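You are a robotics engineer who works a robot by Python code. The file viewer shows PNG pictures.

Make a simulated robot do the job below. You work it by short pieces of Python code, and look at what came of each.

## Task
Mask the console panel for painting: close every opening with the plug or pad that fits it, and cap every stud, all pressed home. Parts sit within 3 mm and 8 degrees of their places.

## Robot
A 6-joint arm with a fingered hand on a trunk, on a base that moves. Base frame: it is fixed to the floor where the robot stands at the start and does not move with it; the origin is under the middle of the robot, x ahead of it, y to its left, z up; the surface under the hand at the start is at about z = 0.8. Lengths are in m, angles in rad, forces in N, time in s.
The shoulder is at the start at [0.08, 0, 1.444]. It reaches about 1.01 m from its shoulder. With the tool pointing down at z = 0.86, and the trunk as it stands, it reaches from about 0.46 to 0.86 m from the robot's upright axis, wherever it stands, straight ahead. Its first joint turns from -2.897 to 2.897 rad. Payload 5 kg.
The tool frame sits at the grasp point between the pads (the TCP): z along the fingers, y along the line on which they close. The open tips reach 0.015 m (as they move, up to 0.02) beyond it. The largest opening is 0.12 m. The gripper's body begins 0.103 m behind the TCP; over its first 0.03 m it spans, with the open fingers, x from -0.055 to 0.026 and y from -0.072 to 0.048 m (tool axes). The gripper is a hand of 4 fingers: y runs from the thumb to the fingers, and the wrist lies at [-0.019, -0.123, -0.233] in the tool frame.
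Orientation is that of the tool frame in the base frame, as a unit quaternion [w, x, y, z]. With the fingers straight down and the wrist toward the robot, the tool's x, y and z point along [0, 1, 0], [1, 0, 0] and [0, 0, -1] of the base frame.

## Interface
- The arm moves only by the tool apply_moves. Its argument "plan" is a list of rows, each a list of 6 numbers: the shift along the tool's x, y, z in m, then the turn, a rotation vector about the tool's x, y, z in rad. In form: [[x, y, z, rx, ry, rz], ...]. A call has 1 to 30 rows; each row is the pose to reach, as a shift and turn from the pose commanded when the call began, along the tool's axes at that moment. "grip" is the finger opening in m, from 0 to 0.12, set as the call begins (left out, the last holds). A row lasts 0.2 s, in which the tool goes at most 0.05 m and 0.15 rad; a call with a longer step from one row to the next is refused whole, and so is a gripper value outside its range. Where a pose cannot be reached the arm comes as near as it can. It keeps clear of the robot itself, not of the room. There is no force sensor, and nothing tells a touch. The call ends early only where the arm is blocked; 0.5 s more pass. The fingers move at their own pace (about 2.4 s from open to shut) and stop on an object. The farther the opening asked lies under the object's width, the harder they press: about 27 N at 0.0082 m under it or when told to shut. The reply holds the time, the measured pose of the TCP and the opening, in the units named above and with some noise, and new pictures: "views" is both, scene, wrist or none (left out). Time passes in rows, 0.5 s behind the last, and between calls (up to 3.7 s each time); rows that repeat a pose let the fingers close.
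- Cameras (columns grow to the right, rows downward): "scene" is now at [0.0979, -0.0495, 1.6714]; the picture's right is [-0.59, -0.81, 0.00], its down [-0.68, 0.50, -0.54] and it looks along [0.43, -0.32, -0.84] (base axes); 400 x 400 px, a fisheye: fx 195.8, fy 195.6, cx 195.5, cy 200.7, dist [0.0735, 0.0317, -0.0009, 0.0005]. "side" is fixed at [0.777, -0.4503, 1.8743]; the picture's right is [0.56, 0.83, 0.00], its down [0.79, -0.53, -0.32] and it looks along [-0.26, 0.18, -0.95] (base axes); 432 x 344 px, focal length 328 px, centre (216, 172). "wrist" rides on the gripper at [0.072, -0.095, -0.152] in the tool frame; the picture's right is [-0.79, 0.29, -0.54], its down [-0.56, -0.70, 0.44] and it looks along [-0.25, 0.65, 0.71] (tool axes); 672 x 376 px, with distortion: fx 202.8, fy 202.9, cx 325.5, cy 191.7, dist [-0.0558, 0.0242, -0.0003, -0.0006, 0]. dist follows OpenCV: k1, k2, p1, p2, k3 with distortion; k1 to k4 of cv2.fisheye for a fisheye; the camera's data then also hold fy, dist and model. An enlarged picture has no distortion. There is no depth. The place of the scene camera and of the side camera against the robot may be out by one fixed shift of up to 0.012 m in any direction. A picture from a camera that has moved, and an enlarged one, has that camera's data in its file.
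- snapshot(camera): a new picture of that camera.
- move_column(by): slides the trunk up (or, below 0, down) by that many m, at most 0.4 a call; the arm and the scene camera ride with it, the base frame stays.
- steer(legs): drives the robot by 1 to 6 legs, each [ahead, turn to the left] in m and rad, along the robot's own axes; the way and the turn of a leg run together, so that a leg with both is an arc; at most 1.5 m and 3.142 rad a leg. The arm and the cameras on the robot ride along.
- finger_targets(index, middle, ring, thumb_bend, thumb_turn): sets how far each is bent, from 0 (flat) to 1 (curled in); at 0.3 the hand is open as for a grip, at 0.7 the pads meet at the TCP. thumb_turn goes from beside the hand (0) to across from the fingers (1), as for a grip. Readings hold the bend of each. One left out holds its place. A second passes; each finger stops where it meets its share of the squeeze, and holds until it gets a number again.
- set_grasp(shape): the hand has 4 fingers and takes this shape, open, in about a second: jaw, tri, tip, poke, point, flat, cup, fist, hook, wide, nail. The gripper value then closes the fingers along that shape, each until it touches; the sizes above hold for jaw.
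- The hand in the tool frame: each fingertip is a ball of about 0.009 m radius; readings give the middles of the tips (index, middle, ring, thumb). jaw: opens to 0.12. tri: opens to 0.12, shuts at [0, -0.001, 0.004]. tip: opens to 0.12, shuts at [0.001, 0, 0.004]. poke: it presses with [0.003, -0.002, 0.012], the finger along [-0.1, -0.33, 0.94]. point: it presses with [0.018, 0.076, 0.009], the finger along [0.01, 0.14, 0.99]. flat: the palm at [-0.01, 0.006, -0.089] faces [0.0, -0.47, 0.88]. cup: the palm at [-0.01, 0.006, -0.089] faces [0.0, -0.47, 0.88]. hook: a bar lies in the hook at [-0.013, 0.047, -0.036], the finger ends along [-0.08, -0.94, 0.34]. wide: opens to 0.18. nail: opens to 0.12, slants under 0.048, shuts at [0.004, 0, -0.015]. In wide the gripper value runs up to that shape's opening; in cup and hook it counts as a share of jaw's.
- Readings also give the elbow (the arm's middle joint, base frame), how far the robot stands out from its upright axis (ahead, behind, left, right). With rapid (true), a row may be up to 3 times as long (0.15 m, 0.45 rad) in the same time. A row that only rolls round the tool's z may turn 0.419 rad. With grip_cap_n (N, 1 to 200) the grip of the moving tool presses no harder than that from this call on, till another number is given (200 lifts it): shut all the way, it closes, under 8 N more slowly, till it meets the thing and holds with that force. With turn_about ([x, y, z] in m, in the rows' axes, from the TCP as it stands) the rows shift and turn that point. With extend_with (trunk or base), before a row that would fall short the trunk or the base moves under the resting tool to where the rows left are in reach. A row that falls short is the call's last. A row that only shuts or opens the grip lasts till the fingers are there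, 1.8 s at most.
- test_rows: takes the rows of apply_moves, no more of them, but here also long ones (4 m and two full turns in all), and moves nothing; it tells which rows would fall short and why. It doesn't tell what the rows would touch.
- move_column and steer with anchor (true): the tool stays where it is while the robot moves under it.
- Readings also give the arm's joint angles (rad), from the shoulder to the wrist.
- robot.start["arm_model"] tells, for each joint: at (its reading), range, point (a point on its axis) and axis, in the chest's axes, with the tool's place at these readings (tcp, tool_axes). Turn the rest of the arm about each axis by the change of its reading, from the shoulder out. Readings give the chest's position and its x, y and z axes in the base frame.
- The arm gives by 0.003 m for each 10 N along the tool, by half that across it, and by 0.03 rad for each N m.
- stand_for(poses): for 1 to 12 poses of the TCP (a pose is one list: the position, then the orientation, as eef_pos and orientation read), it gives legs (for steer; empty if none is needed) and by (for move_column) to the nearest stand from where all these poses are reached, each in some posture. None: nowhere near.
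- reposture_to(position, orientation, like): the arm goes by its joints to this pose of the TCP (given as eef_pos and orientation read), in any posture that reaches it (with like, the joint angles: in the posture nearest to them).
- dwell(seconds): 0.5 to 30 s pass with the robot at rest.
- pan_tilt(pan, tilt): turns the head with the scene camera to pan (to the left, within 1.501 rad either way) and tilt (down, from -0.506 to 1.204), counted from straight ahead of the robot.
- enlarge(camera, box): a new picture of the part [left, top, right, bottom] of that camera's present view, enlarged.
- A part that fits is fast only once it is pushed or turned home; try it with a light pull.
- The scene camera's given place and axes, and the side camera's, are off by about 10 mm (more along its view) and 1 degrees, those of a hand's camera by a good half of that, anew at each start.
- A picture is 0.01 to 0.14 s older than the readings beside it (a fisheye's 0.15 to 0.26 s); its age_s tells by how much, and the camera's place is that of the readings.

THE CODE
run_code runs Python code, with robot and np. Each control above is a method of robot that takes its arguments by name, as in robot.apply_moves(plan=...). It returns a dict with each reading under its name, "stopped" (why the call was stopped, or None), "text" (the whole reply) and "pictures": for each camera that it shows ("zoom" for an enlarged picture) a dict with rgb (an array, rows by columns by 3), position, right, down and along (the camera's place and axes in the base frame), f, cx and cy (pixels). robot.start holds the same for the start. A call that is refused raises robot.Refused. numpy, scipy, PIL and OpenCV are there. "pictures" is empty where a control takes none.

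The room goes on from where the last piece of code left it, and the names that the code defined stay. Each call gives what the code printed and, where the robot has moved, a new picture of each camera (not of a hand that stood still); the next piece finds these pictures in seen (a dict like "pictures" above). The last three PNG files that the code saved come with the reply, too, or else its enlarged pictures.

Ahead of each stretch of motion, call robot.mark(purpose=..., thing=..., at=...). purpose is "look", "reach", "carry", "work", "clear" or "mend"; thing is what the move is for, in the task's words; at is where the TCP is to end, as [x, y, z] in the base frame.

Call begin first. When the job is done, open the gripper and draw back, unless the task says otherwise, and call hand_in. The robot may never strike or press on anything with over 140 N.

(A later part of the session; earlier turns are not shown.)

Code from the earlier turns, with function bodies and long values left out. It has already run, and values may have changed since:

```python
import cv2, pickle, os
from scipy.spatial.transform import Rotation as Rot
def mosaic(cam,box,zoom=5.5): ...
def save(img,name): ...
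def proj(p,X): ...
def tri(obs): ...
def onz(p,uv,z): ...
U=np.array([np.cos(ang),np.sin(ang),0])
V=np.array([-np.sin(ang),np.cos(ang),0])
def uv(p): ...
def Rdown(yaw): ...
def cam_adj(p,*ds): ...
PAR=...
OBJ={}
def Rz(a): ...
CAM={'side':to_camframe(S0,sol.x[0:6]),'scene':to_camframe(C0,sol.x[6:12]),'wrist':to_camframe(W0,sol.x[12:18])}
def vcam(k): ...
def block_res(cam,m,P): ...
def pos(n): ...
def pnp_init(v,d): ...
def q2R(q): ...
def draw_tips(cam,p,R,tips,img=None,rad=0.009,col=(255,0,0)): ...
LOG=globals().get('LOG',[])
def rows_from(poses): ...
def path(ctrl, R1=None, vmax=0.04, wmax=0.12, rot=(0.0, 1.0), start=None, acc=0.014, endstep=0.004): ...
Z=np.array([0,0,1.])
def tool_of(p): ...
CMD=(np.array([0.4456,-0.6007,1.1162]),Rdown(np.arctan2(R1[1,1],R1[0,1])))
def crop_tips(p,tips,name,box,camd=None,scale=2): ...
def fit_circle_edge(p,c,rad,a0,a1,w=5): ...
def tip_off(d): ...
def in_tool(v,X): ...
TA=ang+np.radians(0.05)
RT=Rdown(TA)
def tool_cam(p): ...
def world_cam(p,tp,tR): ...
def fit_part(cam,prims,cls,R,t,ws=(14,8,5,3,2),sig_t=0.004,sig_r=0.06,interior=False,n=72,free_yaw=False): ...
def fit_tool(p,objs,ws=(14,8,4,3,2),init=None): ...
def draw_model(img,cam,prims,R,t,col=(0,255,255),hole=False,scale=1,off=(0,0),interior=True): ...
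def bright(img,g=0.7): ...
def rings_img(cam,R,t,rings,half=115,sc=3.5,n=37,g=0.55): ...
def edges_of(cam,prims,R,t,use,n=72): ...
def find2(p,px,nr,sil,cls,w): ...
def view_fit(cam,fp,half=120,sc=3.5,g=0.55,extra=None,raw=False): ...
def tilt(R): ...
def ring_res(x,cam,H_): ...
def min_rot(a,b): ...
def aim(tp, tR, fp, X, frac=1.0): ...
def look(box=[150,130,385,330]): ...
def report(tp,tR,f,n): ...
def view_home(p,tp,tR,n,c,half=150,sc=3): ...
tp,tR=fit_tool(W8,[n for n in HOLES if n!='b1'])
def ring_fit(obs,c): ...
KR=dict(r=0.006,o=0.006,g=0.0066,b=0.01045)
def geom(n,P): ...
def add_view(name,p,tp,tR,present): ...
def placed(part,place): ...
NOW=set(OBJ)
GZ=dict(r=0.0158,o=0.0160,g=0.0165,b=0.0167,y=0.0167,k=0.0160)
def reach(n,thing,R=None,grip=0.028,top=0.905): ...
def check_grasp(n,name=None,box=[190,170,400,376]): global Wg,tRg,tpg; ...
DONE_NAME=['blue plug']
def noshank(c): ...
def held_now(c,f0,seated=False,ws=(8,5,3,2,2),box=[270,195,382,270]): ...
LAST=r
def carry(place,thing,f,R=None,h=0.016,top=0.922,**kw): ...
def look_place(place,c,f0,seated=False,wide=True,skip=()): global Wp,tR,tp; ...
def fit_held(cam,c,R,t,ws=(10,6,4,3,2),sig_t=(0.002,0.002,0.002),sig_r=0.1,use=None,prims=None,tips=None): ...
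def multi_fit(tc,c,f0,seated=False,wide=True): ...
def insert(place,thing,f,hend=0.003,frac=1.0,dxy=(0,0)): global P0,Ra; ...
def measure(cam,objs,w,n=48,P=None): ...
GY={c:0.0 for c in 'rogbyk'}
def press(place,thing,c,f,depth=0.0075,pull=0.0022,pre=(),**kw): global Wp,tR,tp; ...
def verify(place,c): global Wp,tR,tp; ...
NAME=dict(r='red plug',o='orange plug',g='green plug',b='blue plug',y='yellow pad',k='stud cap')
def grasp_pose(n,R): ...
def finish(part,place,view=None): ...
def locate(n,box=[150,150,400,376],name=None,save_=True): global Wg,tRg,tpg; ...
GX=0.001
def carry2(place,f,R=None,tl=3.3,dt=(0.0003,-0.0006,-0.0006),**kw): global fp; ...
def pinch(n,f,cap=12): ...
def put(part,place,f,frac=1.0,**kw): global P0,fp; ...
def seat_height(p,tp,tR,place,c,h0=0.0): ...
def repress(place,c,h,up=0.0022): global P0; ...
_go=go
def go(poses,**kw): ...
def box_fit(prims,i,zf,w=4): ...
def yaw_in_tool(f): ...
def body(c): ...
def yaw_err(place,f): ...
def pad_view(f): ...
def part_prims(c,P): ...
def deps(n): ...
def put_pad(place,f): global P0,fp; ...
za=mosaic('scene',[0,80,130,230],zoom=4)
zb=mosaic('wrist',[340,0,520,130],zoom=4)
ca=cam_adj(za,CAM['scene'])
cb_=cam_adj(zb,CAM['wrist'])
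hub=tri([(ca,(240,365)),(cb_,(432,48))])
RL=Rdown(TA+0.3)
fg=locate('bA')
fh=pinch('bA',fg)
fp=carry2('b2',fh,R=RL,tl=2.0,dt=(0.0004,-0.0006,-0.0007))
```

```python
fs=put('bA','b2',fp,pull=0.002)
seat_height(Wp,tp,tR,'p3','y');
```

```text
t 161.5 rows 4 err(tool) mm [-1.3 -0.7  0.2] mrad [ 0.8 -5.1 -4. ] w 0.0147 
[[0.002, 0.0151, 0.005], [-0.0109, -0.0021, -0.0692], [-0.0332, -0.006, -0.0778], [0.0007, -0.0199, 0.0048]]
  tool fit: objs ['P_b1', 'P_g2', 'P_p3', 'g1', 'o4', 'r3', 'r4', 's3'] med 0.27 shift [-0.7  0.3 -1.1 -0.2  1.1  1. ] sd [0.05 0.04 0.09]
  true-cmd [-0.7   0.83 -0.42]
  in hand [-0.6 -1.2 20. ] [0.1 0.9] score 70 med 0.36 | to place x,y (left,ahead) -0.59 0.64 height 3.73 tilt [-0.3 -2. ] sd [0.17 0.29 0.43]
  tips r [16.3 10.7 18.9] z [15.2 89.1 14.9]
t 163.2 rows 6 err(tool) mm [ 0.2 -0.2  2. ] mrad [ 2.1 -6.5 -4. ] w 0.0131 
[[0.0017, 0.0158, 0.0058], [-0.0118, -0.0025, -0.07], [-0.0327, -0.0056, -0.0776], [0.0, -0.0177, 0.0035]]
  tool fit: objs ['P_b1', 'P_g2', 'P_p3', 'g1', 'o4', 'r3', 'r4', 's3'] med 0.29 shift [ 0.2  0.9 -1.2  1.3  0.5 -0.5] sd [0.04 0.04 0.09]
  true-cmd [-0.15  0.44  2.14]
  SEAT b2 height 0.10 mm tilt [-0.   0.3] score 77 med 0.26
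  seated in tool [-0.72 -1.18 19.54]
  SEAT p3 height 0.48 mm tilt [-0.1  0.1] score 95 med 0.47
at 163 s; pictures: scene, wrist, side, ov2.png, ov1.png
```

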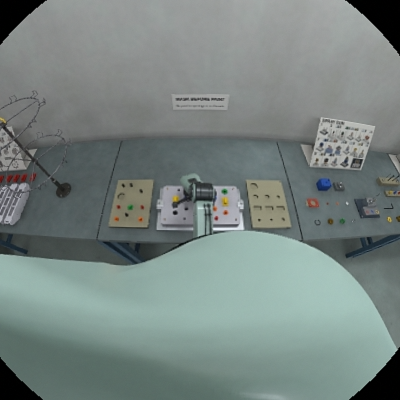

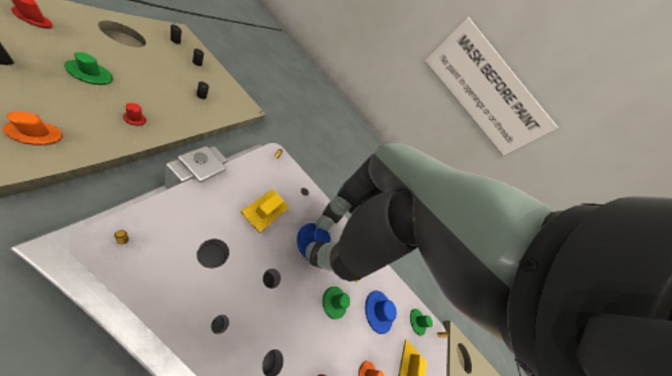

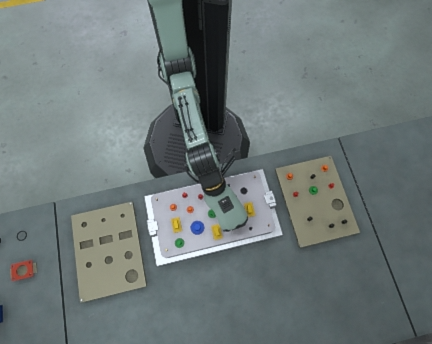

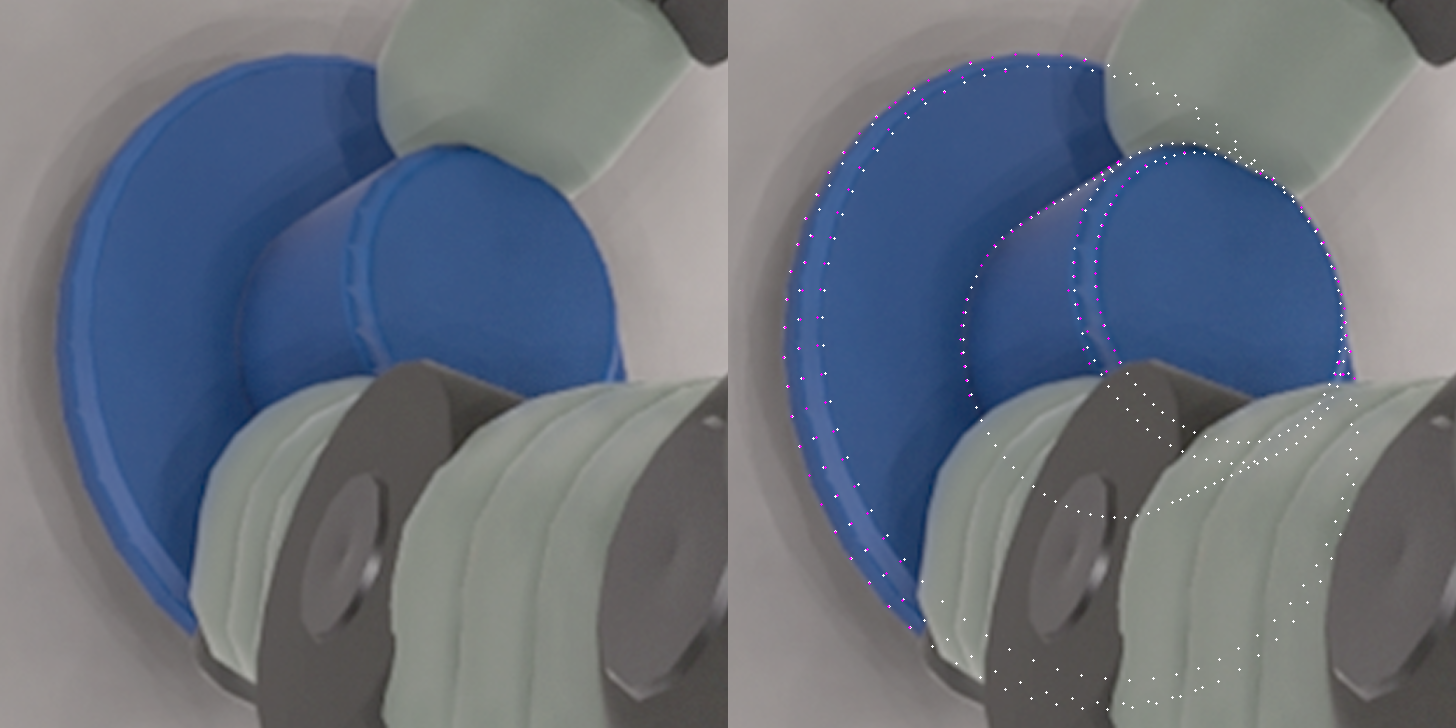

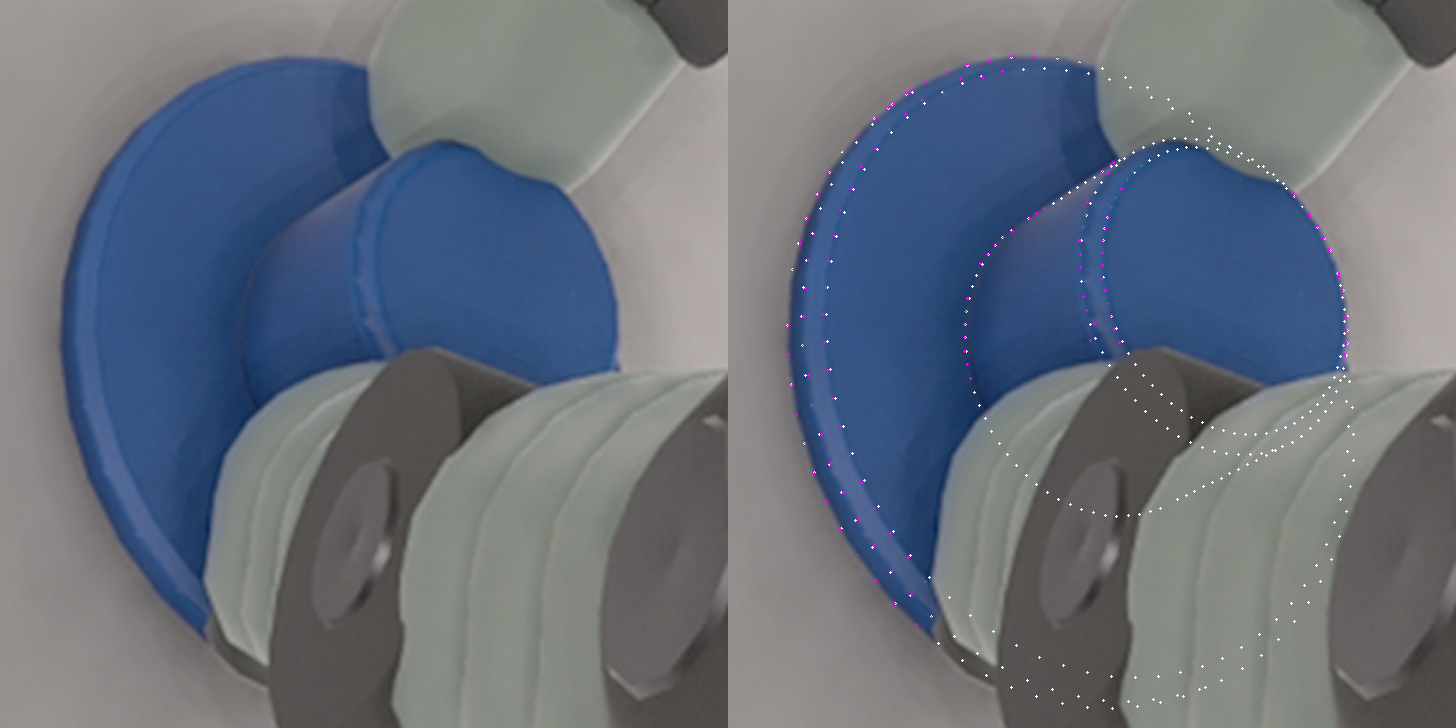

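```python
finish('bA','b2')
def reach(n,thing,R=None,grip=0.026,top=0.903,grip2=None):
    R=RT if R is None else R
    tgt=grasp_pose(n,R); p=CMD[0]
    robot.mark(purpose='clear',thing=DONE_NAME[0],at=list(map(float,p)))
    go([CMD],grip=grip)
    robot.mark(purpose='reach',thing=thing,at=list(map(float,tgt)))
    ps=path([p+Z*0.015,np.array([*p[:2],top]),np.array([*tgt[:2],top]),tgt+Z*0.025,tgt],R,rot=(0.1,0.8),acc=0.012,endstep=0.003)
    r=go(ps,**({} if grip2 is None else dict(grip=grip2))); print(r['fingertips'])
    return r
OFF=np.array([0.0005,0.0007,-0.0002])
r=reach('gA','green plug',R=RL,grip=0.031); fg=locate('gA'); fh=pinch('gA',fg)
OFF=np.array([0.0,0.0007,0.0])
fp=carry2('g1',fh,R=RL,tl=2.3,dt=(0.0004,-0.0006,-0.0005))
```

```text
t 164.9 rows 1 err(tool) mm [0.  0.4 0. ] mrad [ 0.8 -5.1 -4. ] w 0.032 
t 168.2 rows 14 err(tool) mm [ 1.4  0.3 -0.9] mrad [-1.6 -4.2 -1. ] w 0.0319 
[[0.0013, 0.0249, 0.0051], [-0.0104, -0.0042, -0.056], [-0.0327, -0.0087, -0.0665], [0.0003, -0.0257, 0.0036]]
  tool fit: objs ['gA', 'k4', 'oA1', 'oA2', 'rA2'] med 0.23 shift [-0.3  0.1 -0.5 -0.1  1.2  0.8] sd [0.05 0.06 0.11]
  true-cmd [ 1.67  0.25 -0.86] by map [-0.09  0.45 19.46] part fit [-0.19  0.56 19.63] [-0.3  0. ] score 111 med 0.35
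  grasp error [-1.19  0.56  0.83]
t 169.1 rows 2 err(tool) mm [-0.1  1.  -0.4] mrad [-1.6 -4.2 -1. ] w 0.0131 
[[0.0015, 0.0156, 0.004], [-0.0104, -0.0042, -0.056], [-0.0327, -0.0087, -0.0665], [-0.0004, -0.0171, 0.0032]]
  tool fit: objs ['gA', 'k4', 'oA1', 'oA2', 'rA1', 'rA2'] med 0.25 shift [-0.3  0.1  0.2  0.5  0.7  0.5] sd [0.05 0.05 0.1 ]
  true-cmd [ 1.44  1.06 -0.78] by map [ 1.01 -0.34 18.75] part fit [ 0.94 -0.34 18.83] [-0.1  0.1] score 73 med 0.40
  tips r [15.9 16.8] z [14.8 15.6]
t 172.0 rows 13 err(tool) mm [ 0.6  1.9 -0.6] mrad [-3.6  2.9 -3.8] w 0.0106 
[[0.0032, 0.0123, 0.0043], [-0.0111, -0.0023, -0.0689], [-0.033, -0.0044, -0.0782], [0.001, -0.0136, 0.0034]]
  tool fit: objs ['P_g2', 'o3', 'r3', 's2', 's3'] med 0.26 shift [-0.9  1.   0.6 -1.8  2.6  0.1] sd [0.09 0.08 0.16]
  true-cmd [ 0.51  1.06 -0.41]
  alts [([1.1, 0.0, 19.6], [-1.0, 2.9], 61), ([1.1, 0.0, 19.6], [-1.0, 2.8], 61), ([1.1, 0.0, 19.6], [-1.1, 2.7], 61), ([1.0, 0.1, 19.8], [-1.0, 2.7], 60)]
  in hand [ 1.1  0.  19.6] [-1.   2.9] score 61 med 0.33 | to place x,y (left,ahead) 0.37 1.40 height 15.11 tilt [-0.7  1. ] sd [0.21 0.34 0.54]
  tips r [11.7 12.7 14.4] z [15.9 88.5 15.5]
at 172 s; pictures: scene, wrist, side, ov0.png, ov1.png
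```

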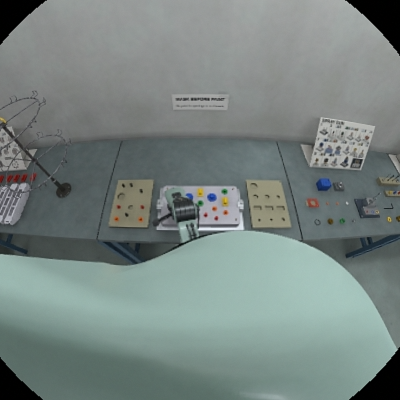

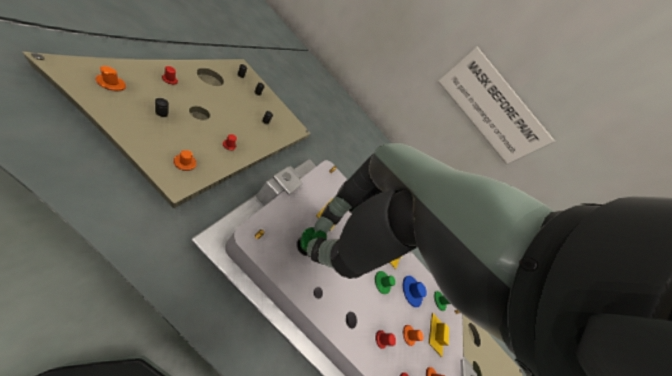

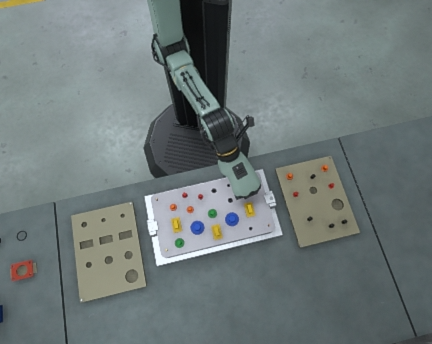

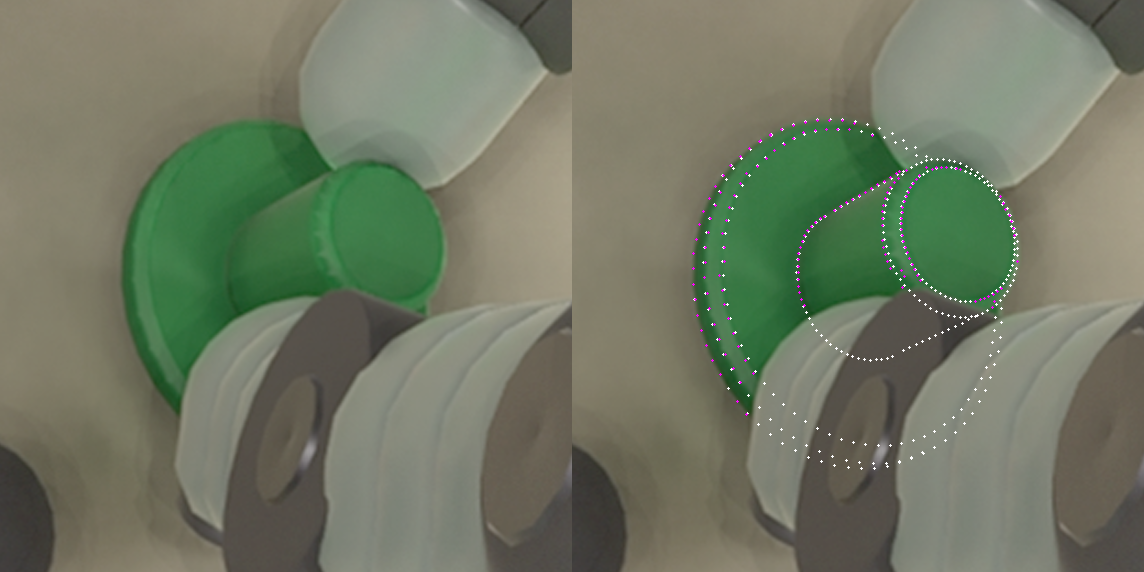

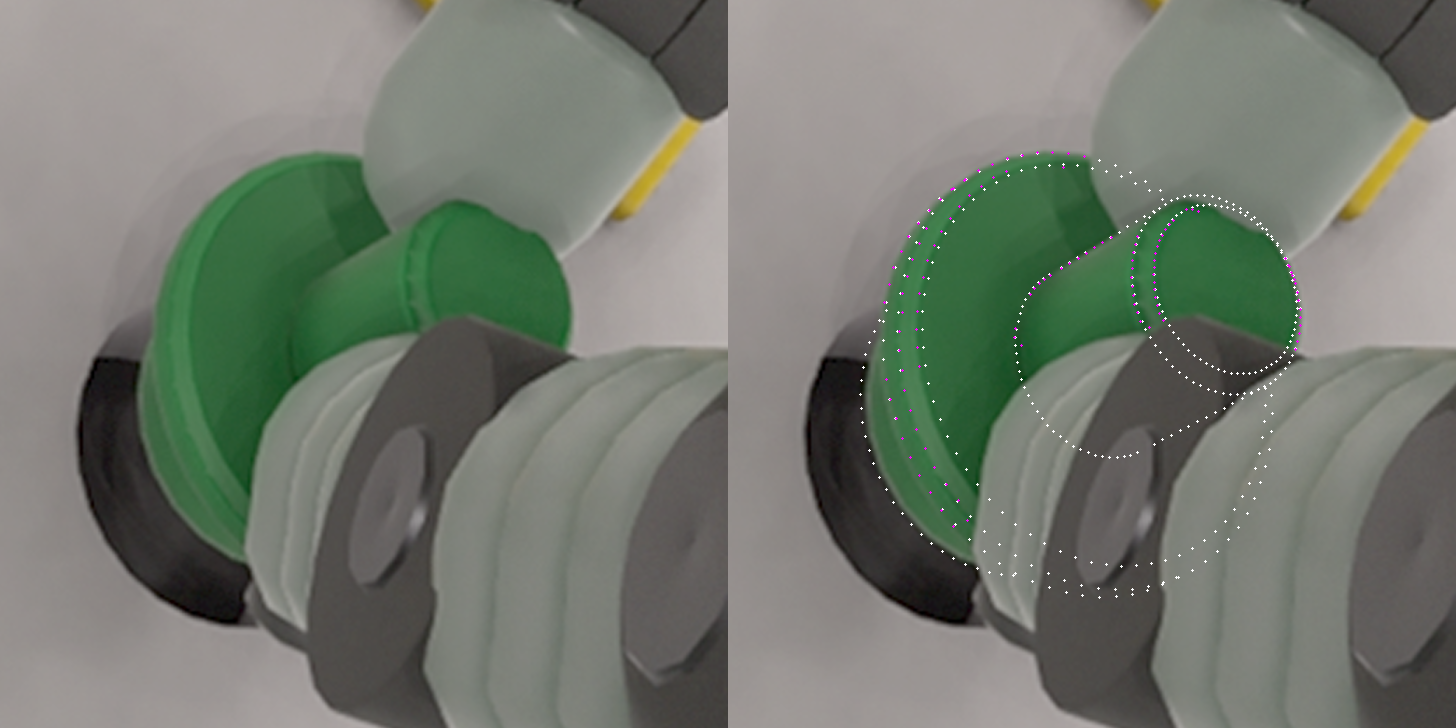

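```python
def look(box=[140,90,440,360]): return mosaic('wrist',box,zoom=6)
def marks(place): return [n for n in NOW if n not in(place,CARRIED)]
def look_place(place,c,f0,seated=False,wide=True,skip=()):
    global Wp,tp,tR
    Wp=look(); tp,tR=fit_tool(Wp,marks(place))
    print('  true-cmd',np.round(RT.T@(tp-CMD[0])*1000,2))
    tc=tool_cam(Wp); f=multi_fit(tc,c,f0,seated,wide); report(tp,tR,f,place)
    q=(np.array(LAST['fingertips'])[[0,3]]-f['t'])@f['R']*1000; print('  tips r',np.round(np.hypot(q[:,0],q[:,1]),1),'z',np.round(q[:,2],1))
    save(np.concatenate([view_fit(tc,f,half=130,sc=2.3,raw=True),view_fit(tc,f,half=130,sc=2.3)],1),'ov1.png')
    return f
def verify(place,c):
    global Wp,tp,tR
    Wp=look(); tp,tR=fit_tool(Wp,marks(place))
    print('  true-cmd',np.round(RT.T@(tp-CMD[0])*1000,2))
    f=seat_height(Wp,tp,tR,place,c); cam=world_cam(Wp,tp,tR)
    print('  seated in tool',np.round(tR.T@(f['t']-tp)*1000,2))
    save(np.concatenate([view_fit(cam,f,half=130,sc=2.3,raw=True),view_fit(cam,f,half=130,sc=2.3)],1),'ov1.png'); return f
def pinch(n,f,cap=12):
    global CARRIED
    CARRIED=n
    c=OBJ[n][1]; e=f['t']-np.array([GX,GY[c],GZ[c]])
    assert np.abs(e).max()<0.003 and f['score']>20, ('off',e)
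    fix=np.where(np.abs(e)>[0.0012,0.0015,0.0009],e*0.75,0); print('  grasp error',np.round(e*1000,2))
    r=go([(CMD[0]+CMD[1]@fix,CMD[1])]*(4 if fix.any() else 1),grip=0.0,grip_cap_n=cap); print(r['fingertips'])
    f=locate(n); q=(np.array(r['fingertips'])[[0,3]]-f['t'])@f['R']; rr=np.hypot(q[:,0],q[:,1])
    print('  tips r',np.round(rr*1000,1),'z',np.round(q[:,2]*1000,1)); 
    assert rr.max()<(KR.get(c,0.0065)+0.0105) and abs(f['t'][0]-GX)<0.002, 'grip?'
    return f
CARRIED='gA'
fp=look_place('g1','g',fp,wide=False)
fs=put('gA','g1',fp,pull=0.0018)
```

```text
tool fit: objs ['P_b1', 'P_g2', 'P_g3', 'P_o2', 'P_r2', 'k1', 'k2', 'o3', 'oA1', 'r3', 'rA1', 's2', 's3'] med 0.28 shift [-0.9  1.   0.7 -0.5  2.8  0.2] sd [0.04 0.05 0.05]
  true-cmd [ 0.52  1.06 -0.44]
  in hand [ 1.   0.1 19.9] [-1.1  2.8] score 61 med 0.34 | to place x,y (left,ahead) 0.35 1.47 height 14.88 tilt [-0.9  0.9] sd [0.22 0.35 0.55]
  tips r [11.7 14.5] z [16.1 15.8]
t 173.1 rows 4 err(tool) mm [ 0.2  1.  -2. ] mrad [-2.4 -2.6 -0.6] w 0.0107 
[[0.0032, 0.0123, 0.0043], [-0.0111, -0.0023, -0.0689], [-0.033, -0.0044, -0.0782], [0.001, -0.0136, 0.0034]]
  tool fit: objs ['P_b1', 'P_g2', 'P_o2', 'P_r2', 'k1', 'k2', 'o3', 'oA1', 'r3', 'rA1', 's2', 's3'] med 0.29 shift [ 0.7  0.1 -1.1  1.1  1.4  0. ] sd [0.04 0.05 0.05]
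  true-cmd [ 0.43  1.55 -1.68]
  in hand [ 1.1  0.4 19. ] [0.3 2.7] score 49 med 0.33 | to place x,y (left,ahead) 0.02 0.84 height 5.65 tilt [ 1.3 -0.7] sd [0.23 0.38 0.6 ]
  tips r [11.4 14.7] z [15.3 14.9]
t 174.8 rows 6 err(tool) mm [-0.8  0.5  2.4] mrad [-1.  -1.1 -6.3] w 0.0108 
[[0.0032, 0.0123, 0.0043], [-0.0111, -0.0023, -0.0689], [-0.033, -0.0044, -0.0782], [0.0008, -0.0137, 0.0016]]
  tool fit: objs ['P_b1', 'P_g2', 'P_o2', 'P_r2', 'k2', 'o3', 'oA1', 'r3', 'rA1', 's2', 's3'] med 0.28 shift [0.1 1.1 0.7 2.6 1.9 0.8] sd [0.04 0.05 0.05]
  true-cmd [0.15 1.16 2.31]
  SEAT g1 height -0.12 mm tilt [ 1.1 -1.4] score 60 med 0.32
  seated in tool [ 1.42  0.53 19.08]
at 175 s; pictures: scene, wrist, side, ov2.png, ov1.png
```

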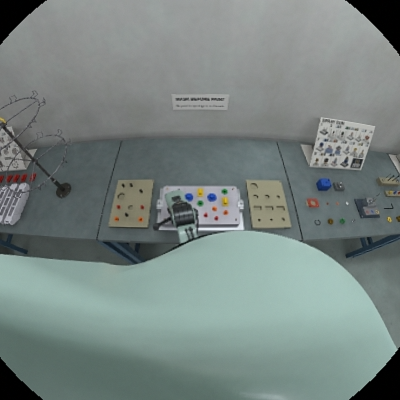

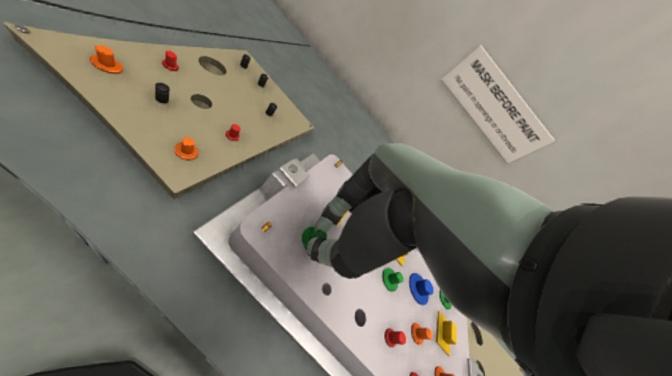

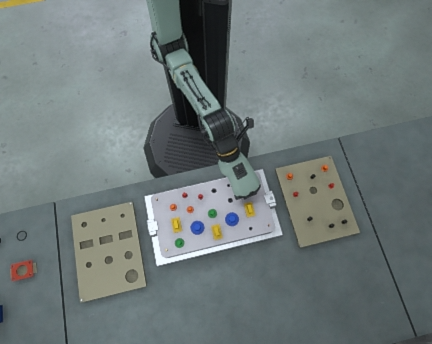

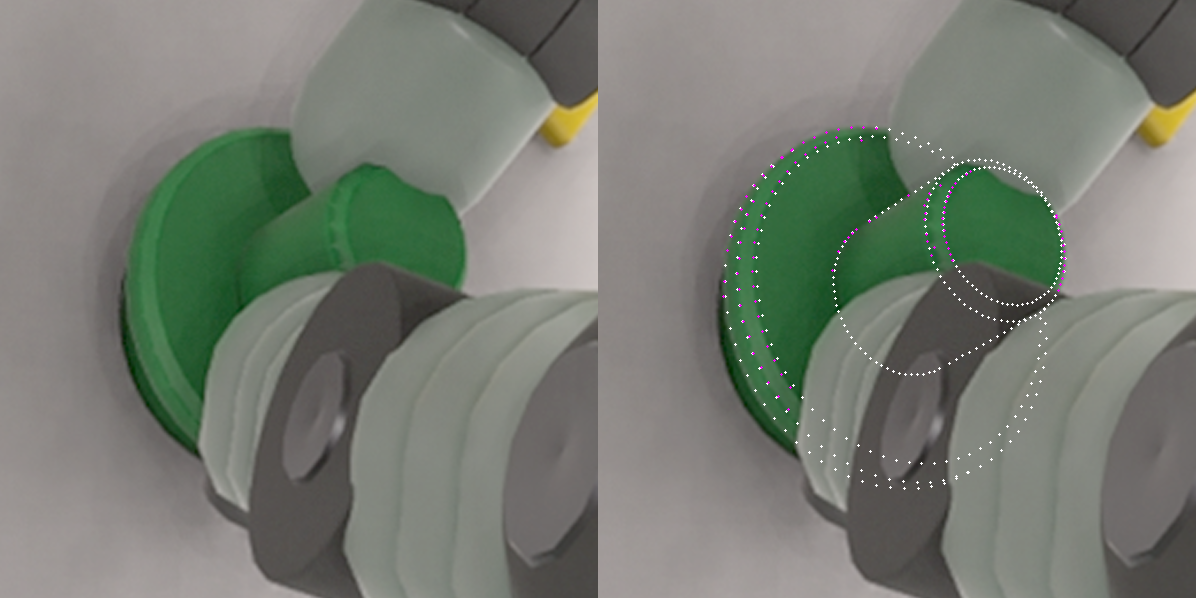

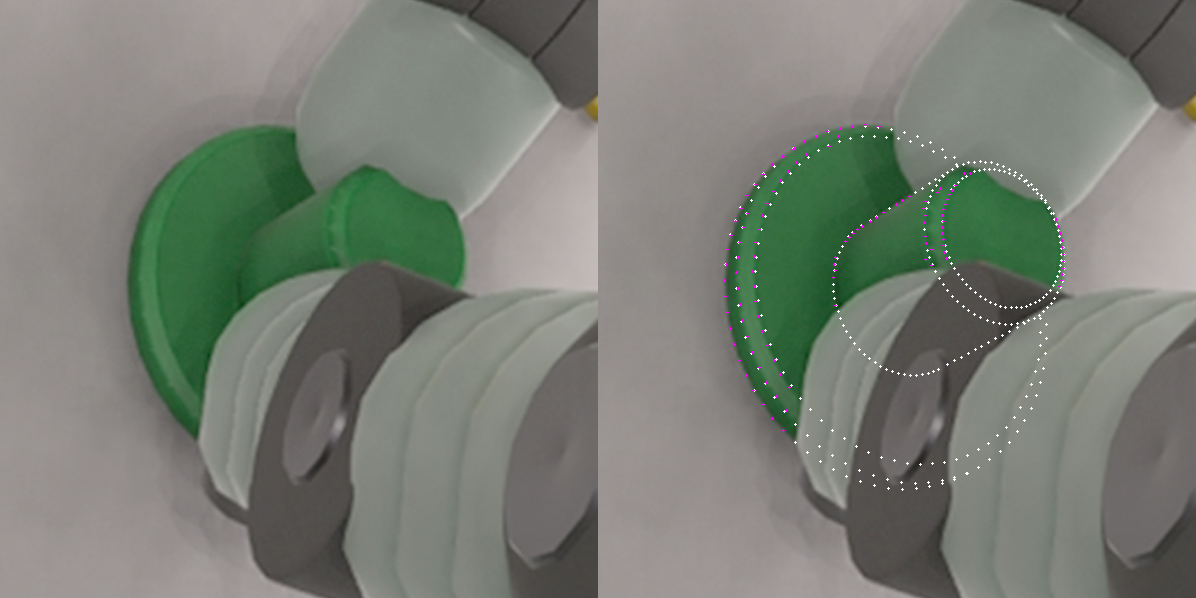

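```python
finish('gA','g1')
def cycle(part,place,R=RL,off1=(0.0008,0.0006,-0.0004),off2=(0.0002,0.001,-0.0002)):
    global OFF,fg,fh,fp,fs
    c=OBJ[part][1]; OFF=np.array(off1)
    reach(part,NAME[c],R=R); fg=locate(part); fh=pinch(part,fg)
    OFF=np.array(off2)
    fp=carry2(place,fh,R=R,tl=2.3,dt=(0.0004,-0.0005,-0.0004))
    assert fp['score']>45 and np.abs(tilt(fp['R'])).max()<7 and 0.0168<fp['t'][2]<0.0215, 'check the hold'
    os.replace('ov1.png','ov0.png')
    fs=put(part,place,fp,pull=0.0015)
    if fs is not None and abs(fs['t'][2]-PAR['zp'])<0.0004: finish(part,place); print('DONE',part,place)
cycle('oA2','o3')
f=seat_height(Wp,tp,tR,'g1','g')
```

```text
t 176.3 rows 1 err(tool) mm [-0.2 -0.4 -0.4] mrad [-0.9 -1.1 -3.4] w 0.0268 
t 179.5 rows 14 err(tool) mm [-0.1 -0.3 -1.6] mrad [ 1.5  1.4 -2.4] w 0.0268 
[[0.0009, 0.0226, 0.0054], [-0.0115, -0.0045, -0.0565], [-0.0319, -0.0079, -0.0656], [-0.0003, -0.0226, 0.0045]]
  tool fit: objs ['oA1', 'oA2', 'rA1'] med 0.15 shift [ 0.3  0.1  0.5 -0.5 -0.   0.9] sd [0.18 0.16 0.3 ]
  true-cmd [ 0.98  0.71 -0.64] by map [ 0.87 -0.04 19.04] part fit [ 0.79  0.02 19.12] [ 0.  -0.1] score 131 med 0.37
  grasp error [-0.21  0.02  0.32]
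t 180.8 rows 1 err(tool) mm [-0.1 -0.2 -1.6] mrad [ 1.5  1.4 -2.4] w 0.0087 
[[0.0019, 0.013, 0.0049], [-0.0107, -0.004, -0.0577], [-0.0331, -0.0084, -0.0678], [-0.0008, -0.0134, 0.0028]]
  tool fit: objs ['oA1', 'oA2', 'rA1'] med 0.26 shift [ 0.1 -0.3  0.1 -2.3 -0.5  3.3] sd [0.22 0.24 0.35]
  true-cmd [ 0.57  0.61 -0.14] by map [ 1.31  0.04 18.53] part fit [ 1.02  0.57 18.44] [-0.1  0.1] score 67 med 0.55
  tips r [12.4 14.1] z [13.6 15.6]
t 184.5 rows 17 err(tool) mm [-1.8 -0.7 -0.4] mrad [-2.2  4.3 -3.7] w 0.0097 
[[0.0019, 0.013, 0.0049], [-0.0105, -0.0028, -0.0687], [-0.0331, -0.0053, -0.0778], [0.0005, -0.0119, 0.0024]]
  tool fit: objs ['P_b2', 'P_g1', 'P_g3', 'P_o1', 'P_o2', 'P_p1', 'P_p3', 'P_r1', 'o4', 'oA1', 'r3', 'r4', 'rA1', 's1', 's2', 's3', 's4'] med 0.37 shift [-0.3 -0.1  0.   2.9  1.8  0.6] sd [0.05 0.06 0.06]
  true-cmd [-0.29  0.4  -0.1 ]
  alts [([0.5, 1.0, 19.4], [-0.2, 3.5], 67), ([0.5, 1.0, 19.4], [-0.3, 3.5], 67), ([0.6, 0.9, 19.3], [-0.3, 3.8], 67), ([0.5, 1.0, 19.5], [-0.4, 3.7], 67)]
  in hand [ 0.5  1.  19.4] [-0.2  3.5] score 67 med 0.36 | to place x,y (left,ahead) -1.37 0.70 height 14.58 tilt [0.1 1.2] sd [0.23 0.37 0.58]
  tips r [11.2 13.9] z [15.2 16.1]
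t 185.3 rows 4 err(tool) mm [-0.4  0.1 -6.6] mrad [ 2.9 -1.3 -0.9] w 0.0097 
[[0.0019, 0.013, 0.0049], [-0.0105, -0.0028, -0.0687], [-0.0331, -0.0053, -0.0778], [0.0005, -0.0119, 0.0024]]
  tool fit: objs ['P_b2', 'P_g1', 'P_g3', 'P_o1', 'P_o2', 'P_p1', 'P_p3', 'P_r1', 'o4', 'oA1', 'r3', 'r4', 'rA1', 's1', 's2', 's3', 's4'] med 0.39 shift [-0.3 -0.2  0.8  0.3  0.3 -1.1] sd [0.05 0.06 0.06]
  true-cmd [-0.1   0.63 -7.52]
  in hand [ 0.4  1.1 19.6] [-0.3  3.5] score 65 med 0.35 | to place x,y (left,ahead) 0.10 0.31 height 10.68 tilt [0.1 0.3] sd [0.24 0.38 0.59]
  tips r [11.1 14. ] z [15.4 16.4]
NOT ENTERED?
  SEAT g1 height 0.51 mm tilt [ 0.9 -2.3] score 165 med 0.28
at 185 s; pictures: scene, wrist, side, ov0.png, ov2.png
```

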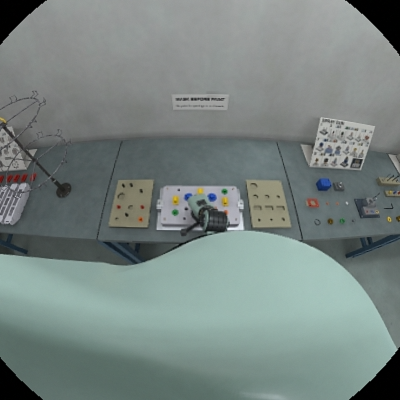

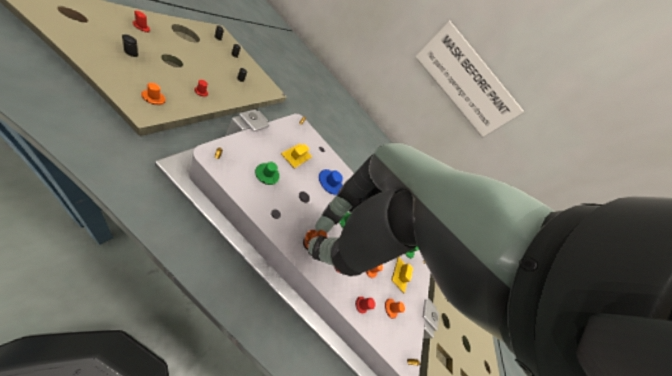

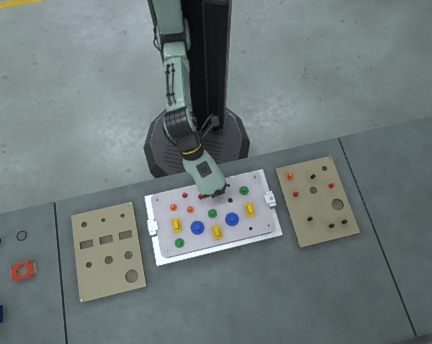

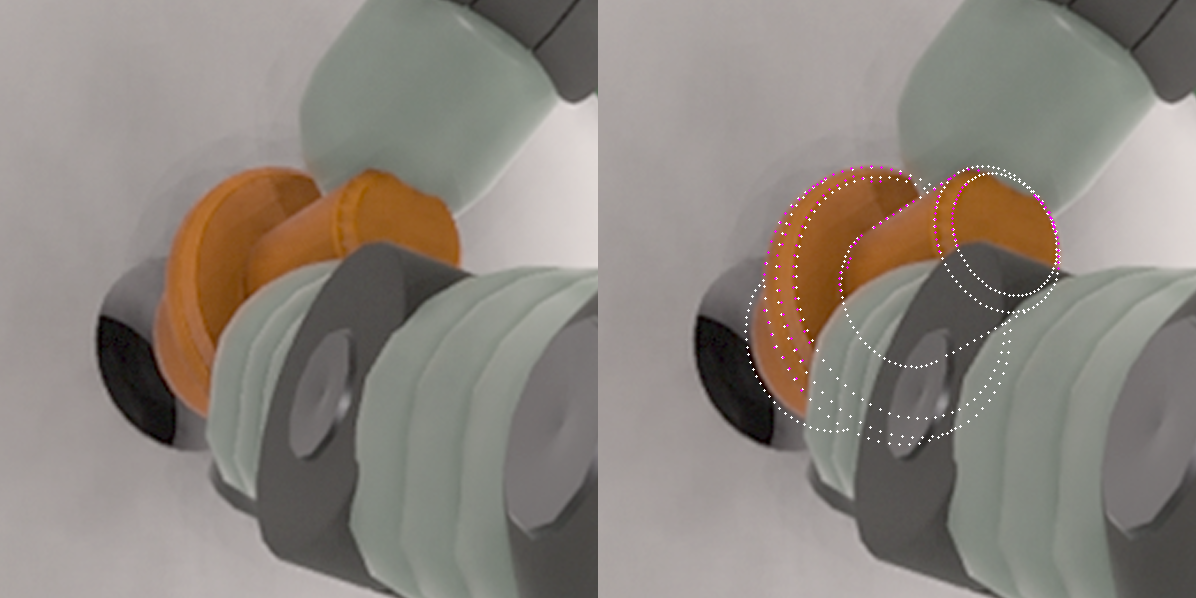

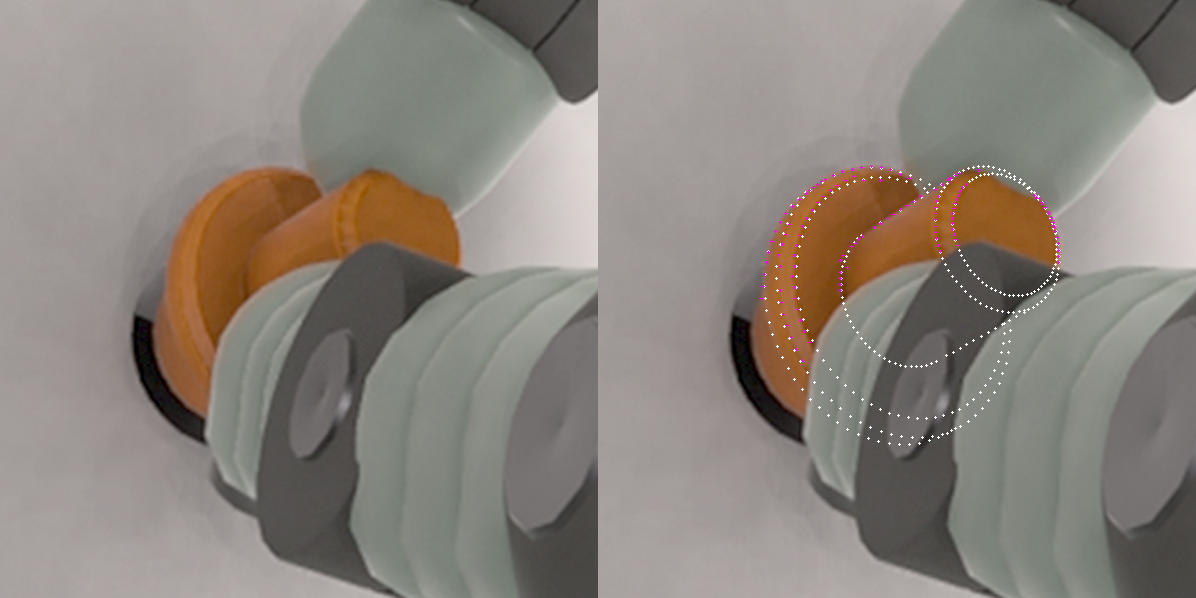

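```python
print(LAST['text']); print(LOG[-2][1]['text'][:600])
fp=look_place('o3','o',fp,wide=False)
print(robot.test_rows(plan=[[0,0,0.0001,0,0,0],[0,0,0.008,0,0,0]])['text'])
```

```text
clock: 185.3
eef_pos: [0.5457, -0.2959, 0.8812]
orientation: [0.023, 0.729, 0.684, 0.018]
gripper_width: 0.0097
shape: tip
bend: [0.67, 1.0, 1.0, 0.68, 1.0]
fingertips: [[0.0019, 0.013, 0.0049], [-0.0105, -0.0028, -0.0687], [-0.0331, -0.0053, -0.0778], [0.0005, -0.0119, 0.0024]]
joint angles: [-0.318, -0.281, 0.0, 2.159, 0.281, -1.23, -0.428]
elbow: [0.1119, -0.1505, 1.0392]
out of reach, approached as far as the arm can: row 3 (row 3: the arm would meet the robot's body; short by 0.004 m and 0.0 rad)
joints allow a turn about the tool's z of: [0.0, -1.396]
trunk travel left (down, up): [-0.723, 0.117]
robot x, y, heading: [0.1263, -0.1283, -0.796]
stands out: [0.479, 0.296, 0.338, 0.338]
chest position: [0.1237, -0.1271, 1.4441]
chest axes: [[0.696, -0.7181, -0.0002], [0.7181, 0.696, -0.0001], [0.0002, -0.0001, 1.0]]
head pan, tilt: [0.428, 1.101]
clock: 184.5
eef_pos: [0.5458, -0.2989, 0.886]
orientation: [0.014, 0.728, 0.685, 0.016]
gripper_width: 0.0097
shape: tip
bend: [0.67, 1.0, 1.0, 0.68, 1.0]
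fingertips: [[0.0019, 0.013, 0.0049], [-0.0105, -0.0028, -0.0687], [-0.0331, -0.0053, -0.0778], [0.0005, -0.0119, 0.0024]]
joint angles: [-0.312, -0.265, 0.0, 2.164, 0.279, -1.269, -0.422]
elbow: [0.1165, -0.1522, 1.0392]
joints allow a turn about the tool's z of: [0.0, -1.222]
trunk travel left (down, up): [-0.723, 0.117]
robot x, y, heading: [0.1263, -0.1283, -0.796]
stands out: [0.482, 0.296, 0.338, 0.338]
chest position: [0.1233, -0.126
  tool fit: objs ['P_b2', 'P_g1', 'P_g3', 'P_o1', 'P_o2', 'P_p1', 'P_p3', 'P_r1', 'o4', 'oA1', 'r3', 'r4', 'rA1', 's1', 's2', 's3', 's4'] med 0.40 shift [-0.3 -0.2  0.8  0.2  0.3 -1.1] sd [0.05 0.06 0.06]
  true-cmd [-0.1   0.62 -7.52]
  in hand [ 0.4  1.2 19.7] [-0.2  3.5] score 67 med 0.35 | to place x,y (left,ahead) 0.08 0.37 height 10.63 tilt [0.1 0.3] sd [0.23 0.37 0.58]
  tips r [11.  14.1] z [15.4 16.4]
would fall short: row 2 (row 2: the arm would meet the robot's body; short by 0.008 m and 0.0 rad; the last pose is in reach with the trunk moved by -0.05 m; with extend_with the robot looks for a place from which the rows are in reach)
fingertips at the last pose, as now bent (base frame): [[0.56, -0.295, 0.87], [0.539, -0.306, 0.943], [0.535, -0.328, 0.952], [0.535, -0.295, 0.871]]
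at 185 s; pictures: scene, wrist, side, ov1.png
```

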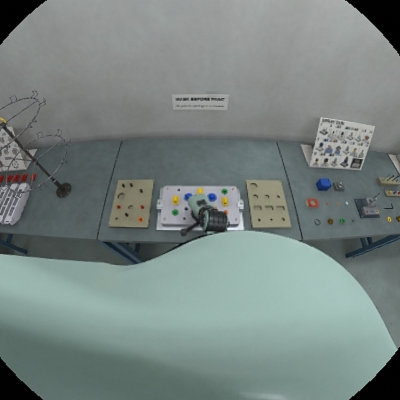

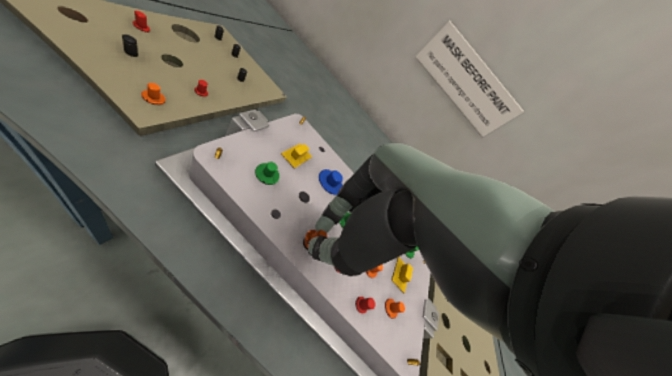

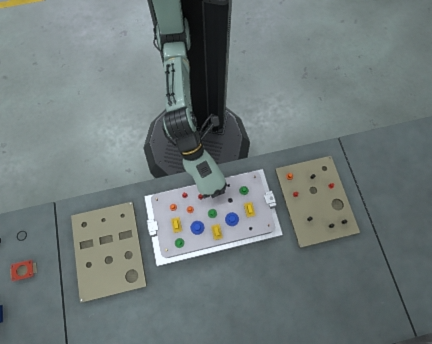

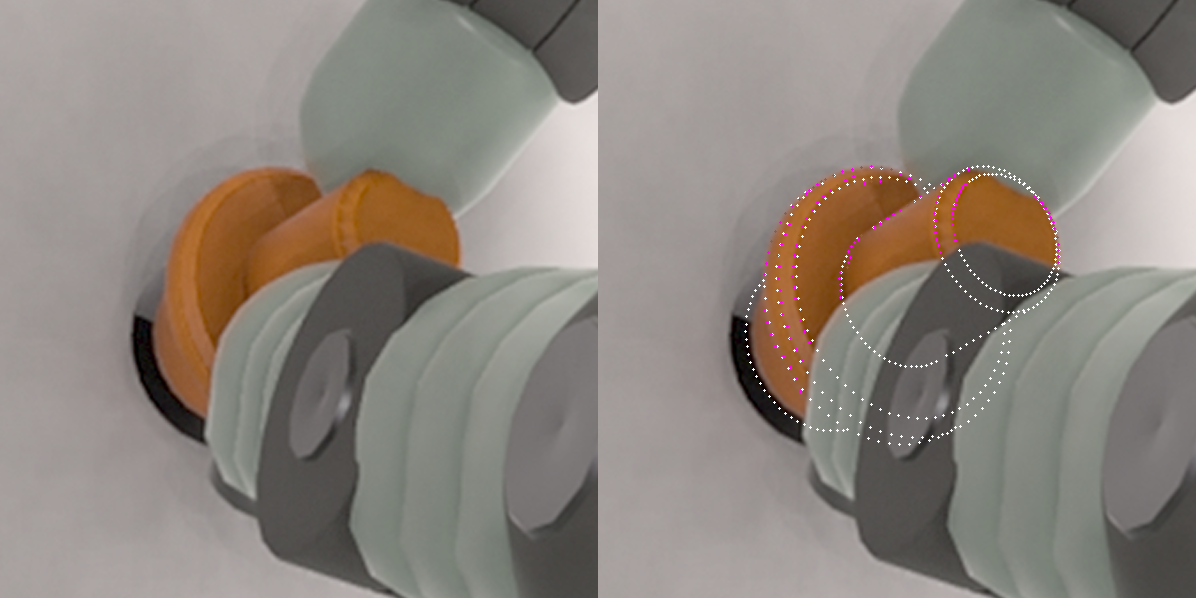

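```python
CMD=(CMD[0]+Z*0.0074,CMD[1])
for n in ['o3','r3','o4','r4','s1','s2','s3','s4']:
    out=[]
    for a in (-0.6,-0.3,0,0.3,0.5,0.7,0.9):
        R=Rdown(TA+a)@Rot.from_rotvec([-0.07,0,0]).as_matrix()
        t_=robot.test_rows(plan=rows_from([(pos(n)+Z*0.04,R),(pos(n)+Z*0.008,R)]))['text']; out.append((a,t_.startswith('every')))
    print(n,out)
```

```text
o3 [(-0.6, False), (-0.3, False), (0, False), (0.3, False), (0.5, True), (0.7, True), (0.9, True)]
r3 [(-0.6, False), (-0.3, False), (0, False), (0.3, False), (0.5, True), (0.7, True), (0.9, True)]
o4 [(-0.6, False), (-0.3, False), (0, True), (0.3, True), (0.5, True), (0.7, True), (0.9, True)]
r4 [(-0.6, True), (-0.3, True), (0, True), (0.3, True), (0.5, True), (0.7, True), (0.9, True)]
s1 [(-0.6, False), (-0.3, False), (0, False), (0.3, True), (0.5, True), (0.7, True), (0.9, True)]
s2 [(-0.6, False), (-0.3, False), (0, False), (0.3, False), (0.5, False), (0.7, True), (0.9, True)]
s3 [(-0.6, True), (-0.3, True), (0, True), (0.3, True), (0.5, True), (0.7, True), (0.9, True)]
s4 [(-0.6, True), (-0.3, True), (0, True), (0.3, True), (0.5, True), (0.7, True), (0.9, True)]
at 185 s; pictures: scene, wrist, side
```

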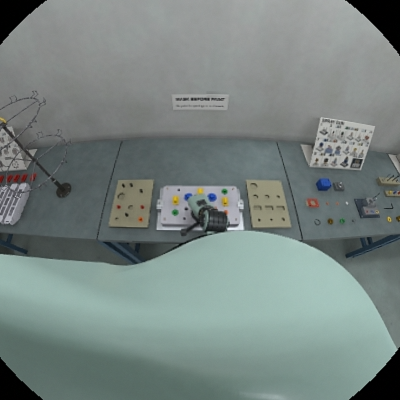

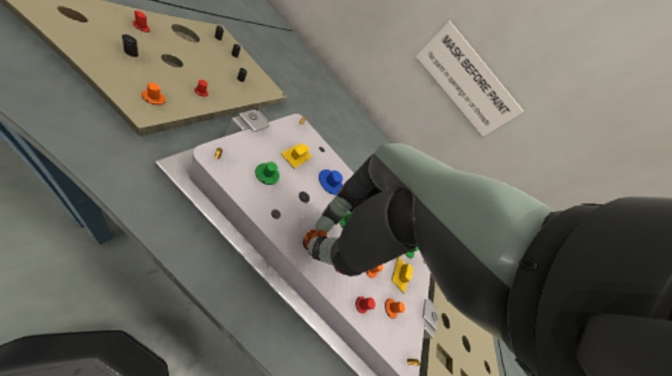

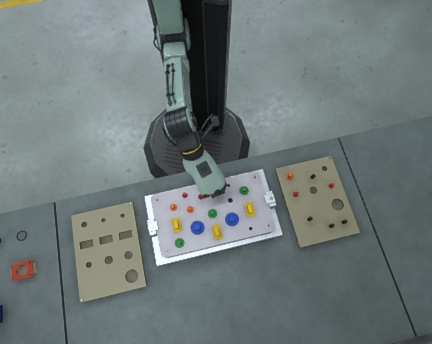

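```python
RL=Rdown(TA+0.75)
X=CMD[0]+CMD[1]@fp['t']; ps=[]
for a,h in [(0.08,0.002),(0.2,0.003),(0.34,0.0035),(0.45,0.0035)]:
    R=Rz(a)@CMD[1]; ps.append((X+Z*h-R@fp['t'],R))
robot.mark(purpose='mend',thing='orange plug',at=list(map(float,ps[-1][0])))
def go(poses,**kw):
    t_=robot.test_rows(plan=rows_from(poses))['text']
    assert t_.startswith('every row'),t_
    r=_go(poses,**kw); assert 'out of reach' not in r['text'], r['text']
    return r
r=go(ps); fp=look_place('o3','o',fp,wide=False)
assert fp['score']>45
fs=put('oA2','o3',fp,pull=0.0015)
f=seat_height(Wp,tp,tR,'g1','g')
```

```text
t 186.6 rows 4 err(tool) mm [ 0.7  1.6 -1.2] mrad [-3.2  1.4  1.2] w 0.0097 
  tool fit: objs ['P_b1', 'P_g1', 'P_g3', 'P_o1', 'P_o2', 'P_p1', 'P_p3', 'P_r1', 'P_r2', 'k2', 'k3', 'o4', 'oA1', 'r3', 'r4', 'rA1', 's2', 's3', 's4'] med 0.33 shift [ 0.8 -0.9  0.6  1.   0.4  0.4] sd [0.04 0.05 0.06]
  true-cmd [ 0.33  0.57 -0.81]
  in hand [ 0.5  1.1 19.6] [-0.3  3.6] score 69 med 0.29 | to place x,y (left,ahead) 0.59 0.29 height 14.87 tilt [-0.   0.1] sd [0.23 0.36 0.57]
  tips r [11.1 14. ] z [15.4 16.4]
t 187.6 rows 4 err(tool) mm [-0.6 -0.1 -0.7] mrad [-2.8  2.9  4.1] w 0.01 
[[0.0019, 0.0127, 0.0042], [-0.0105, -0.0028, -0.0687], [-0.0331, -0.0053, -0.0778], [0.0, -0.0105, 0.0033]]
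  tool fit: objs ['P_b1', 'P_g1', 'P_g3', 'P_o1', 'P_o2', 'P_p1', 'P_p3', 'P_r1', 'P_r2', 'k2', 'k3', 'o4', 'oA1', 'r3', 'r4', 'rA1', 's2', 's3', 's4'] med 0.32 shift [ 0.7 -1.4  0.5  0.8  0.8 -0.8] sd [0.04 0.05 0.07]
  true-cmd [-0.27  0.82 -2.14]
  in hand [ 0.6  2.  19.1] [-0.   2.9] score 57 med 0.37 | to place x,y (left,ahead) 0.12 0.75 height 5.37 tilt [-0.5 -0.6] sd [0.24 0.39 0.6 ]
  tips r [10.1 13.2] z [15.4 15.2]
t 189.3 rows 6 err(tool) mm [-0.9 -0.1  1.6] mrad [-1.7  4.6  4.1] w 0.0094 
[[0.0019, 0.0127, 0.0042], [-0.0105, -0.0028, -0.0687], [-0.0331, -0.0053, -0.0778], [0.0, -0.0105, 0.0033]]
  tool fit: objs ['P_b1', 'P_g1', 'P_g3', 'P_o1', 'P_o2', 'P_p1', 'P_p3', 'P_r1', 'P_r2', 'k2', 'o4', 'oA1', 'r3', 'rA1', 's2', 's3'] med 0.34 shift [ 0.8  0.8 -1.6  1.2  1.5  0.3] sd [0.04 0.06 0.07]
  true-cmd [-0.29  0.63  1.65]
  SEAT o3 height -0.34 mm tilt [-0.2 -0.8] score 63 med 0.30
  seated in tool [ 0.69  1.79 19.02]
  SEAT g1 height 0.68 mm tilt [ 0.9 -2.5] score 175 med 0.21
at 189 s; pictures: scene, wrist, side, ov2.png, ov1.png
```

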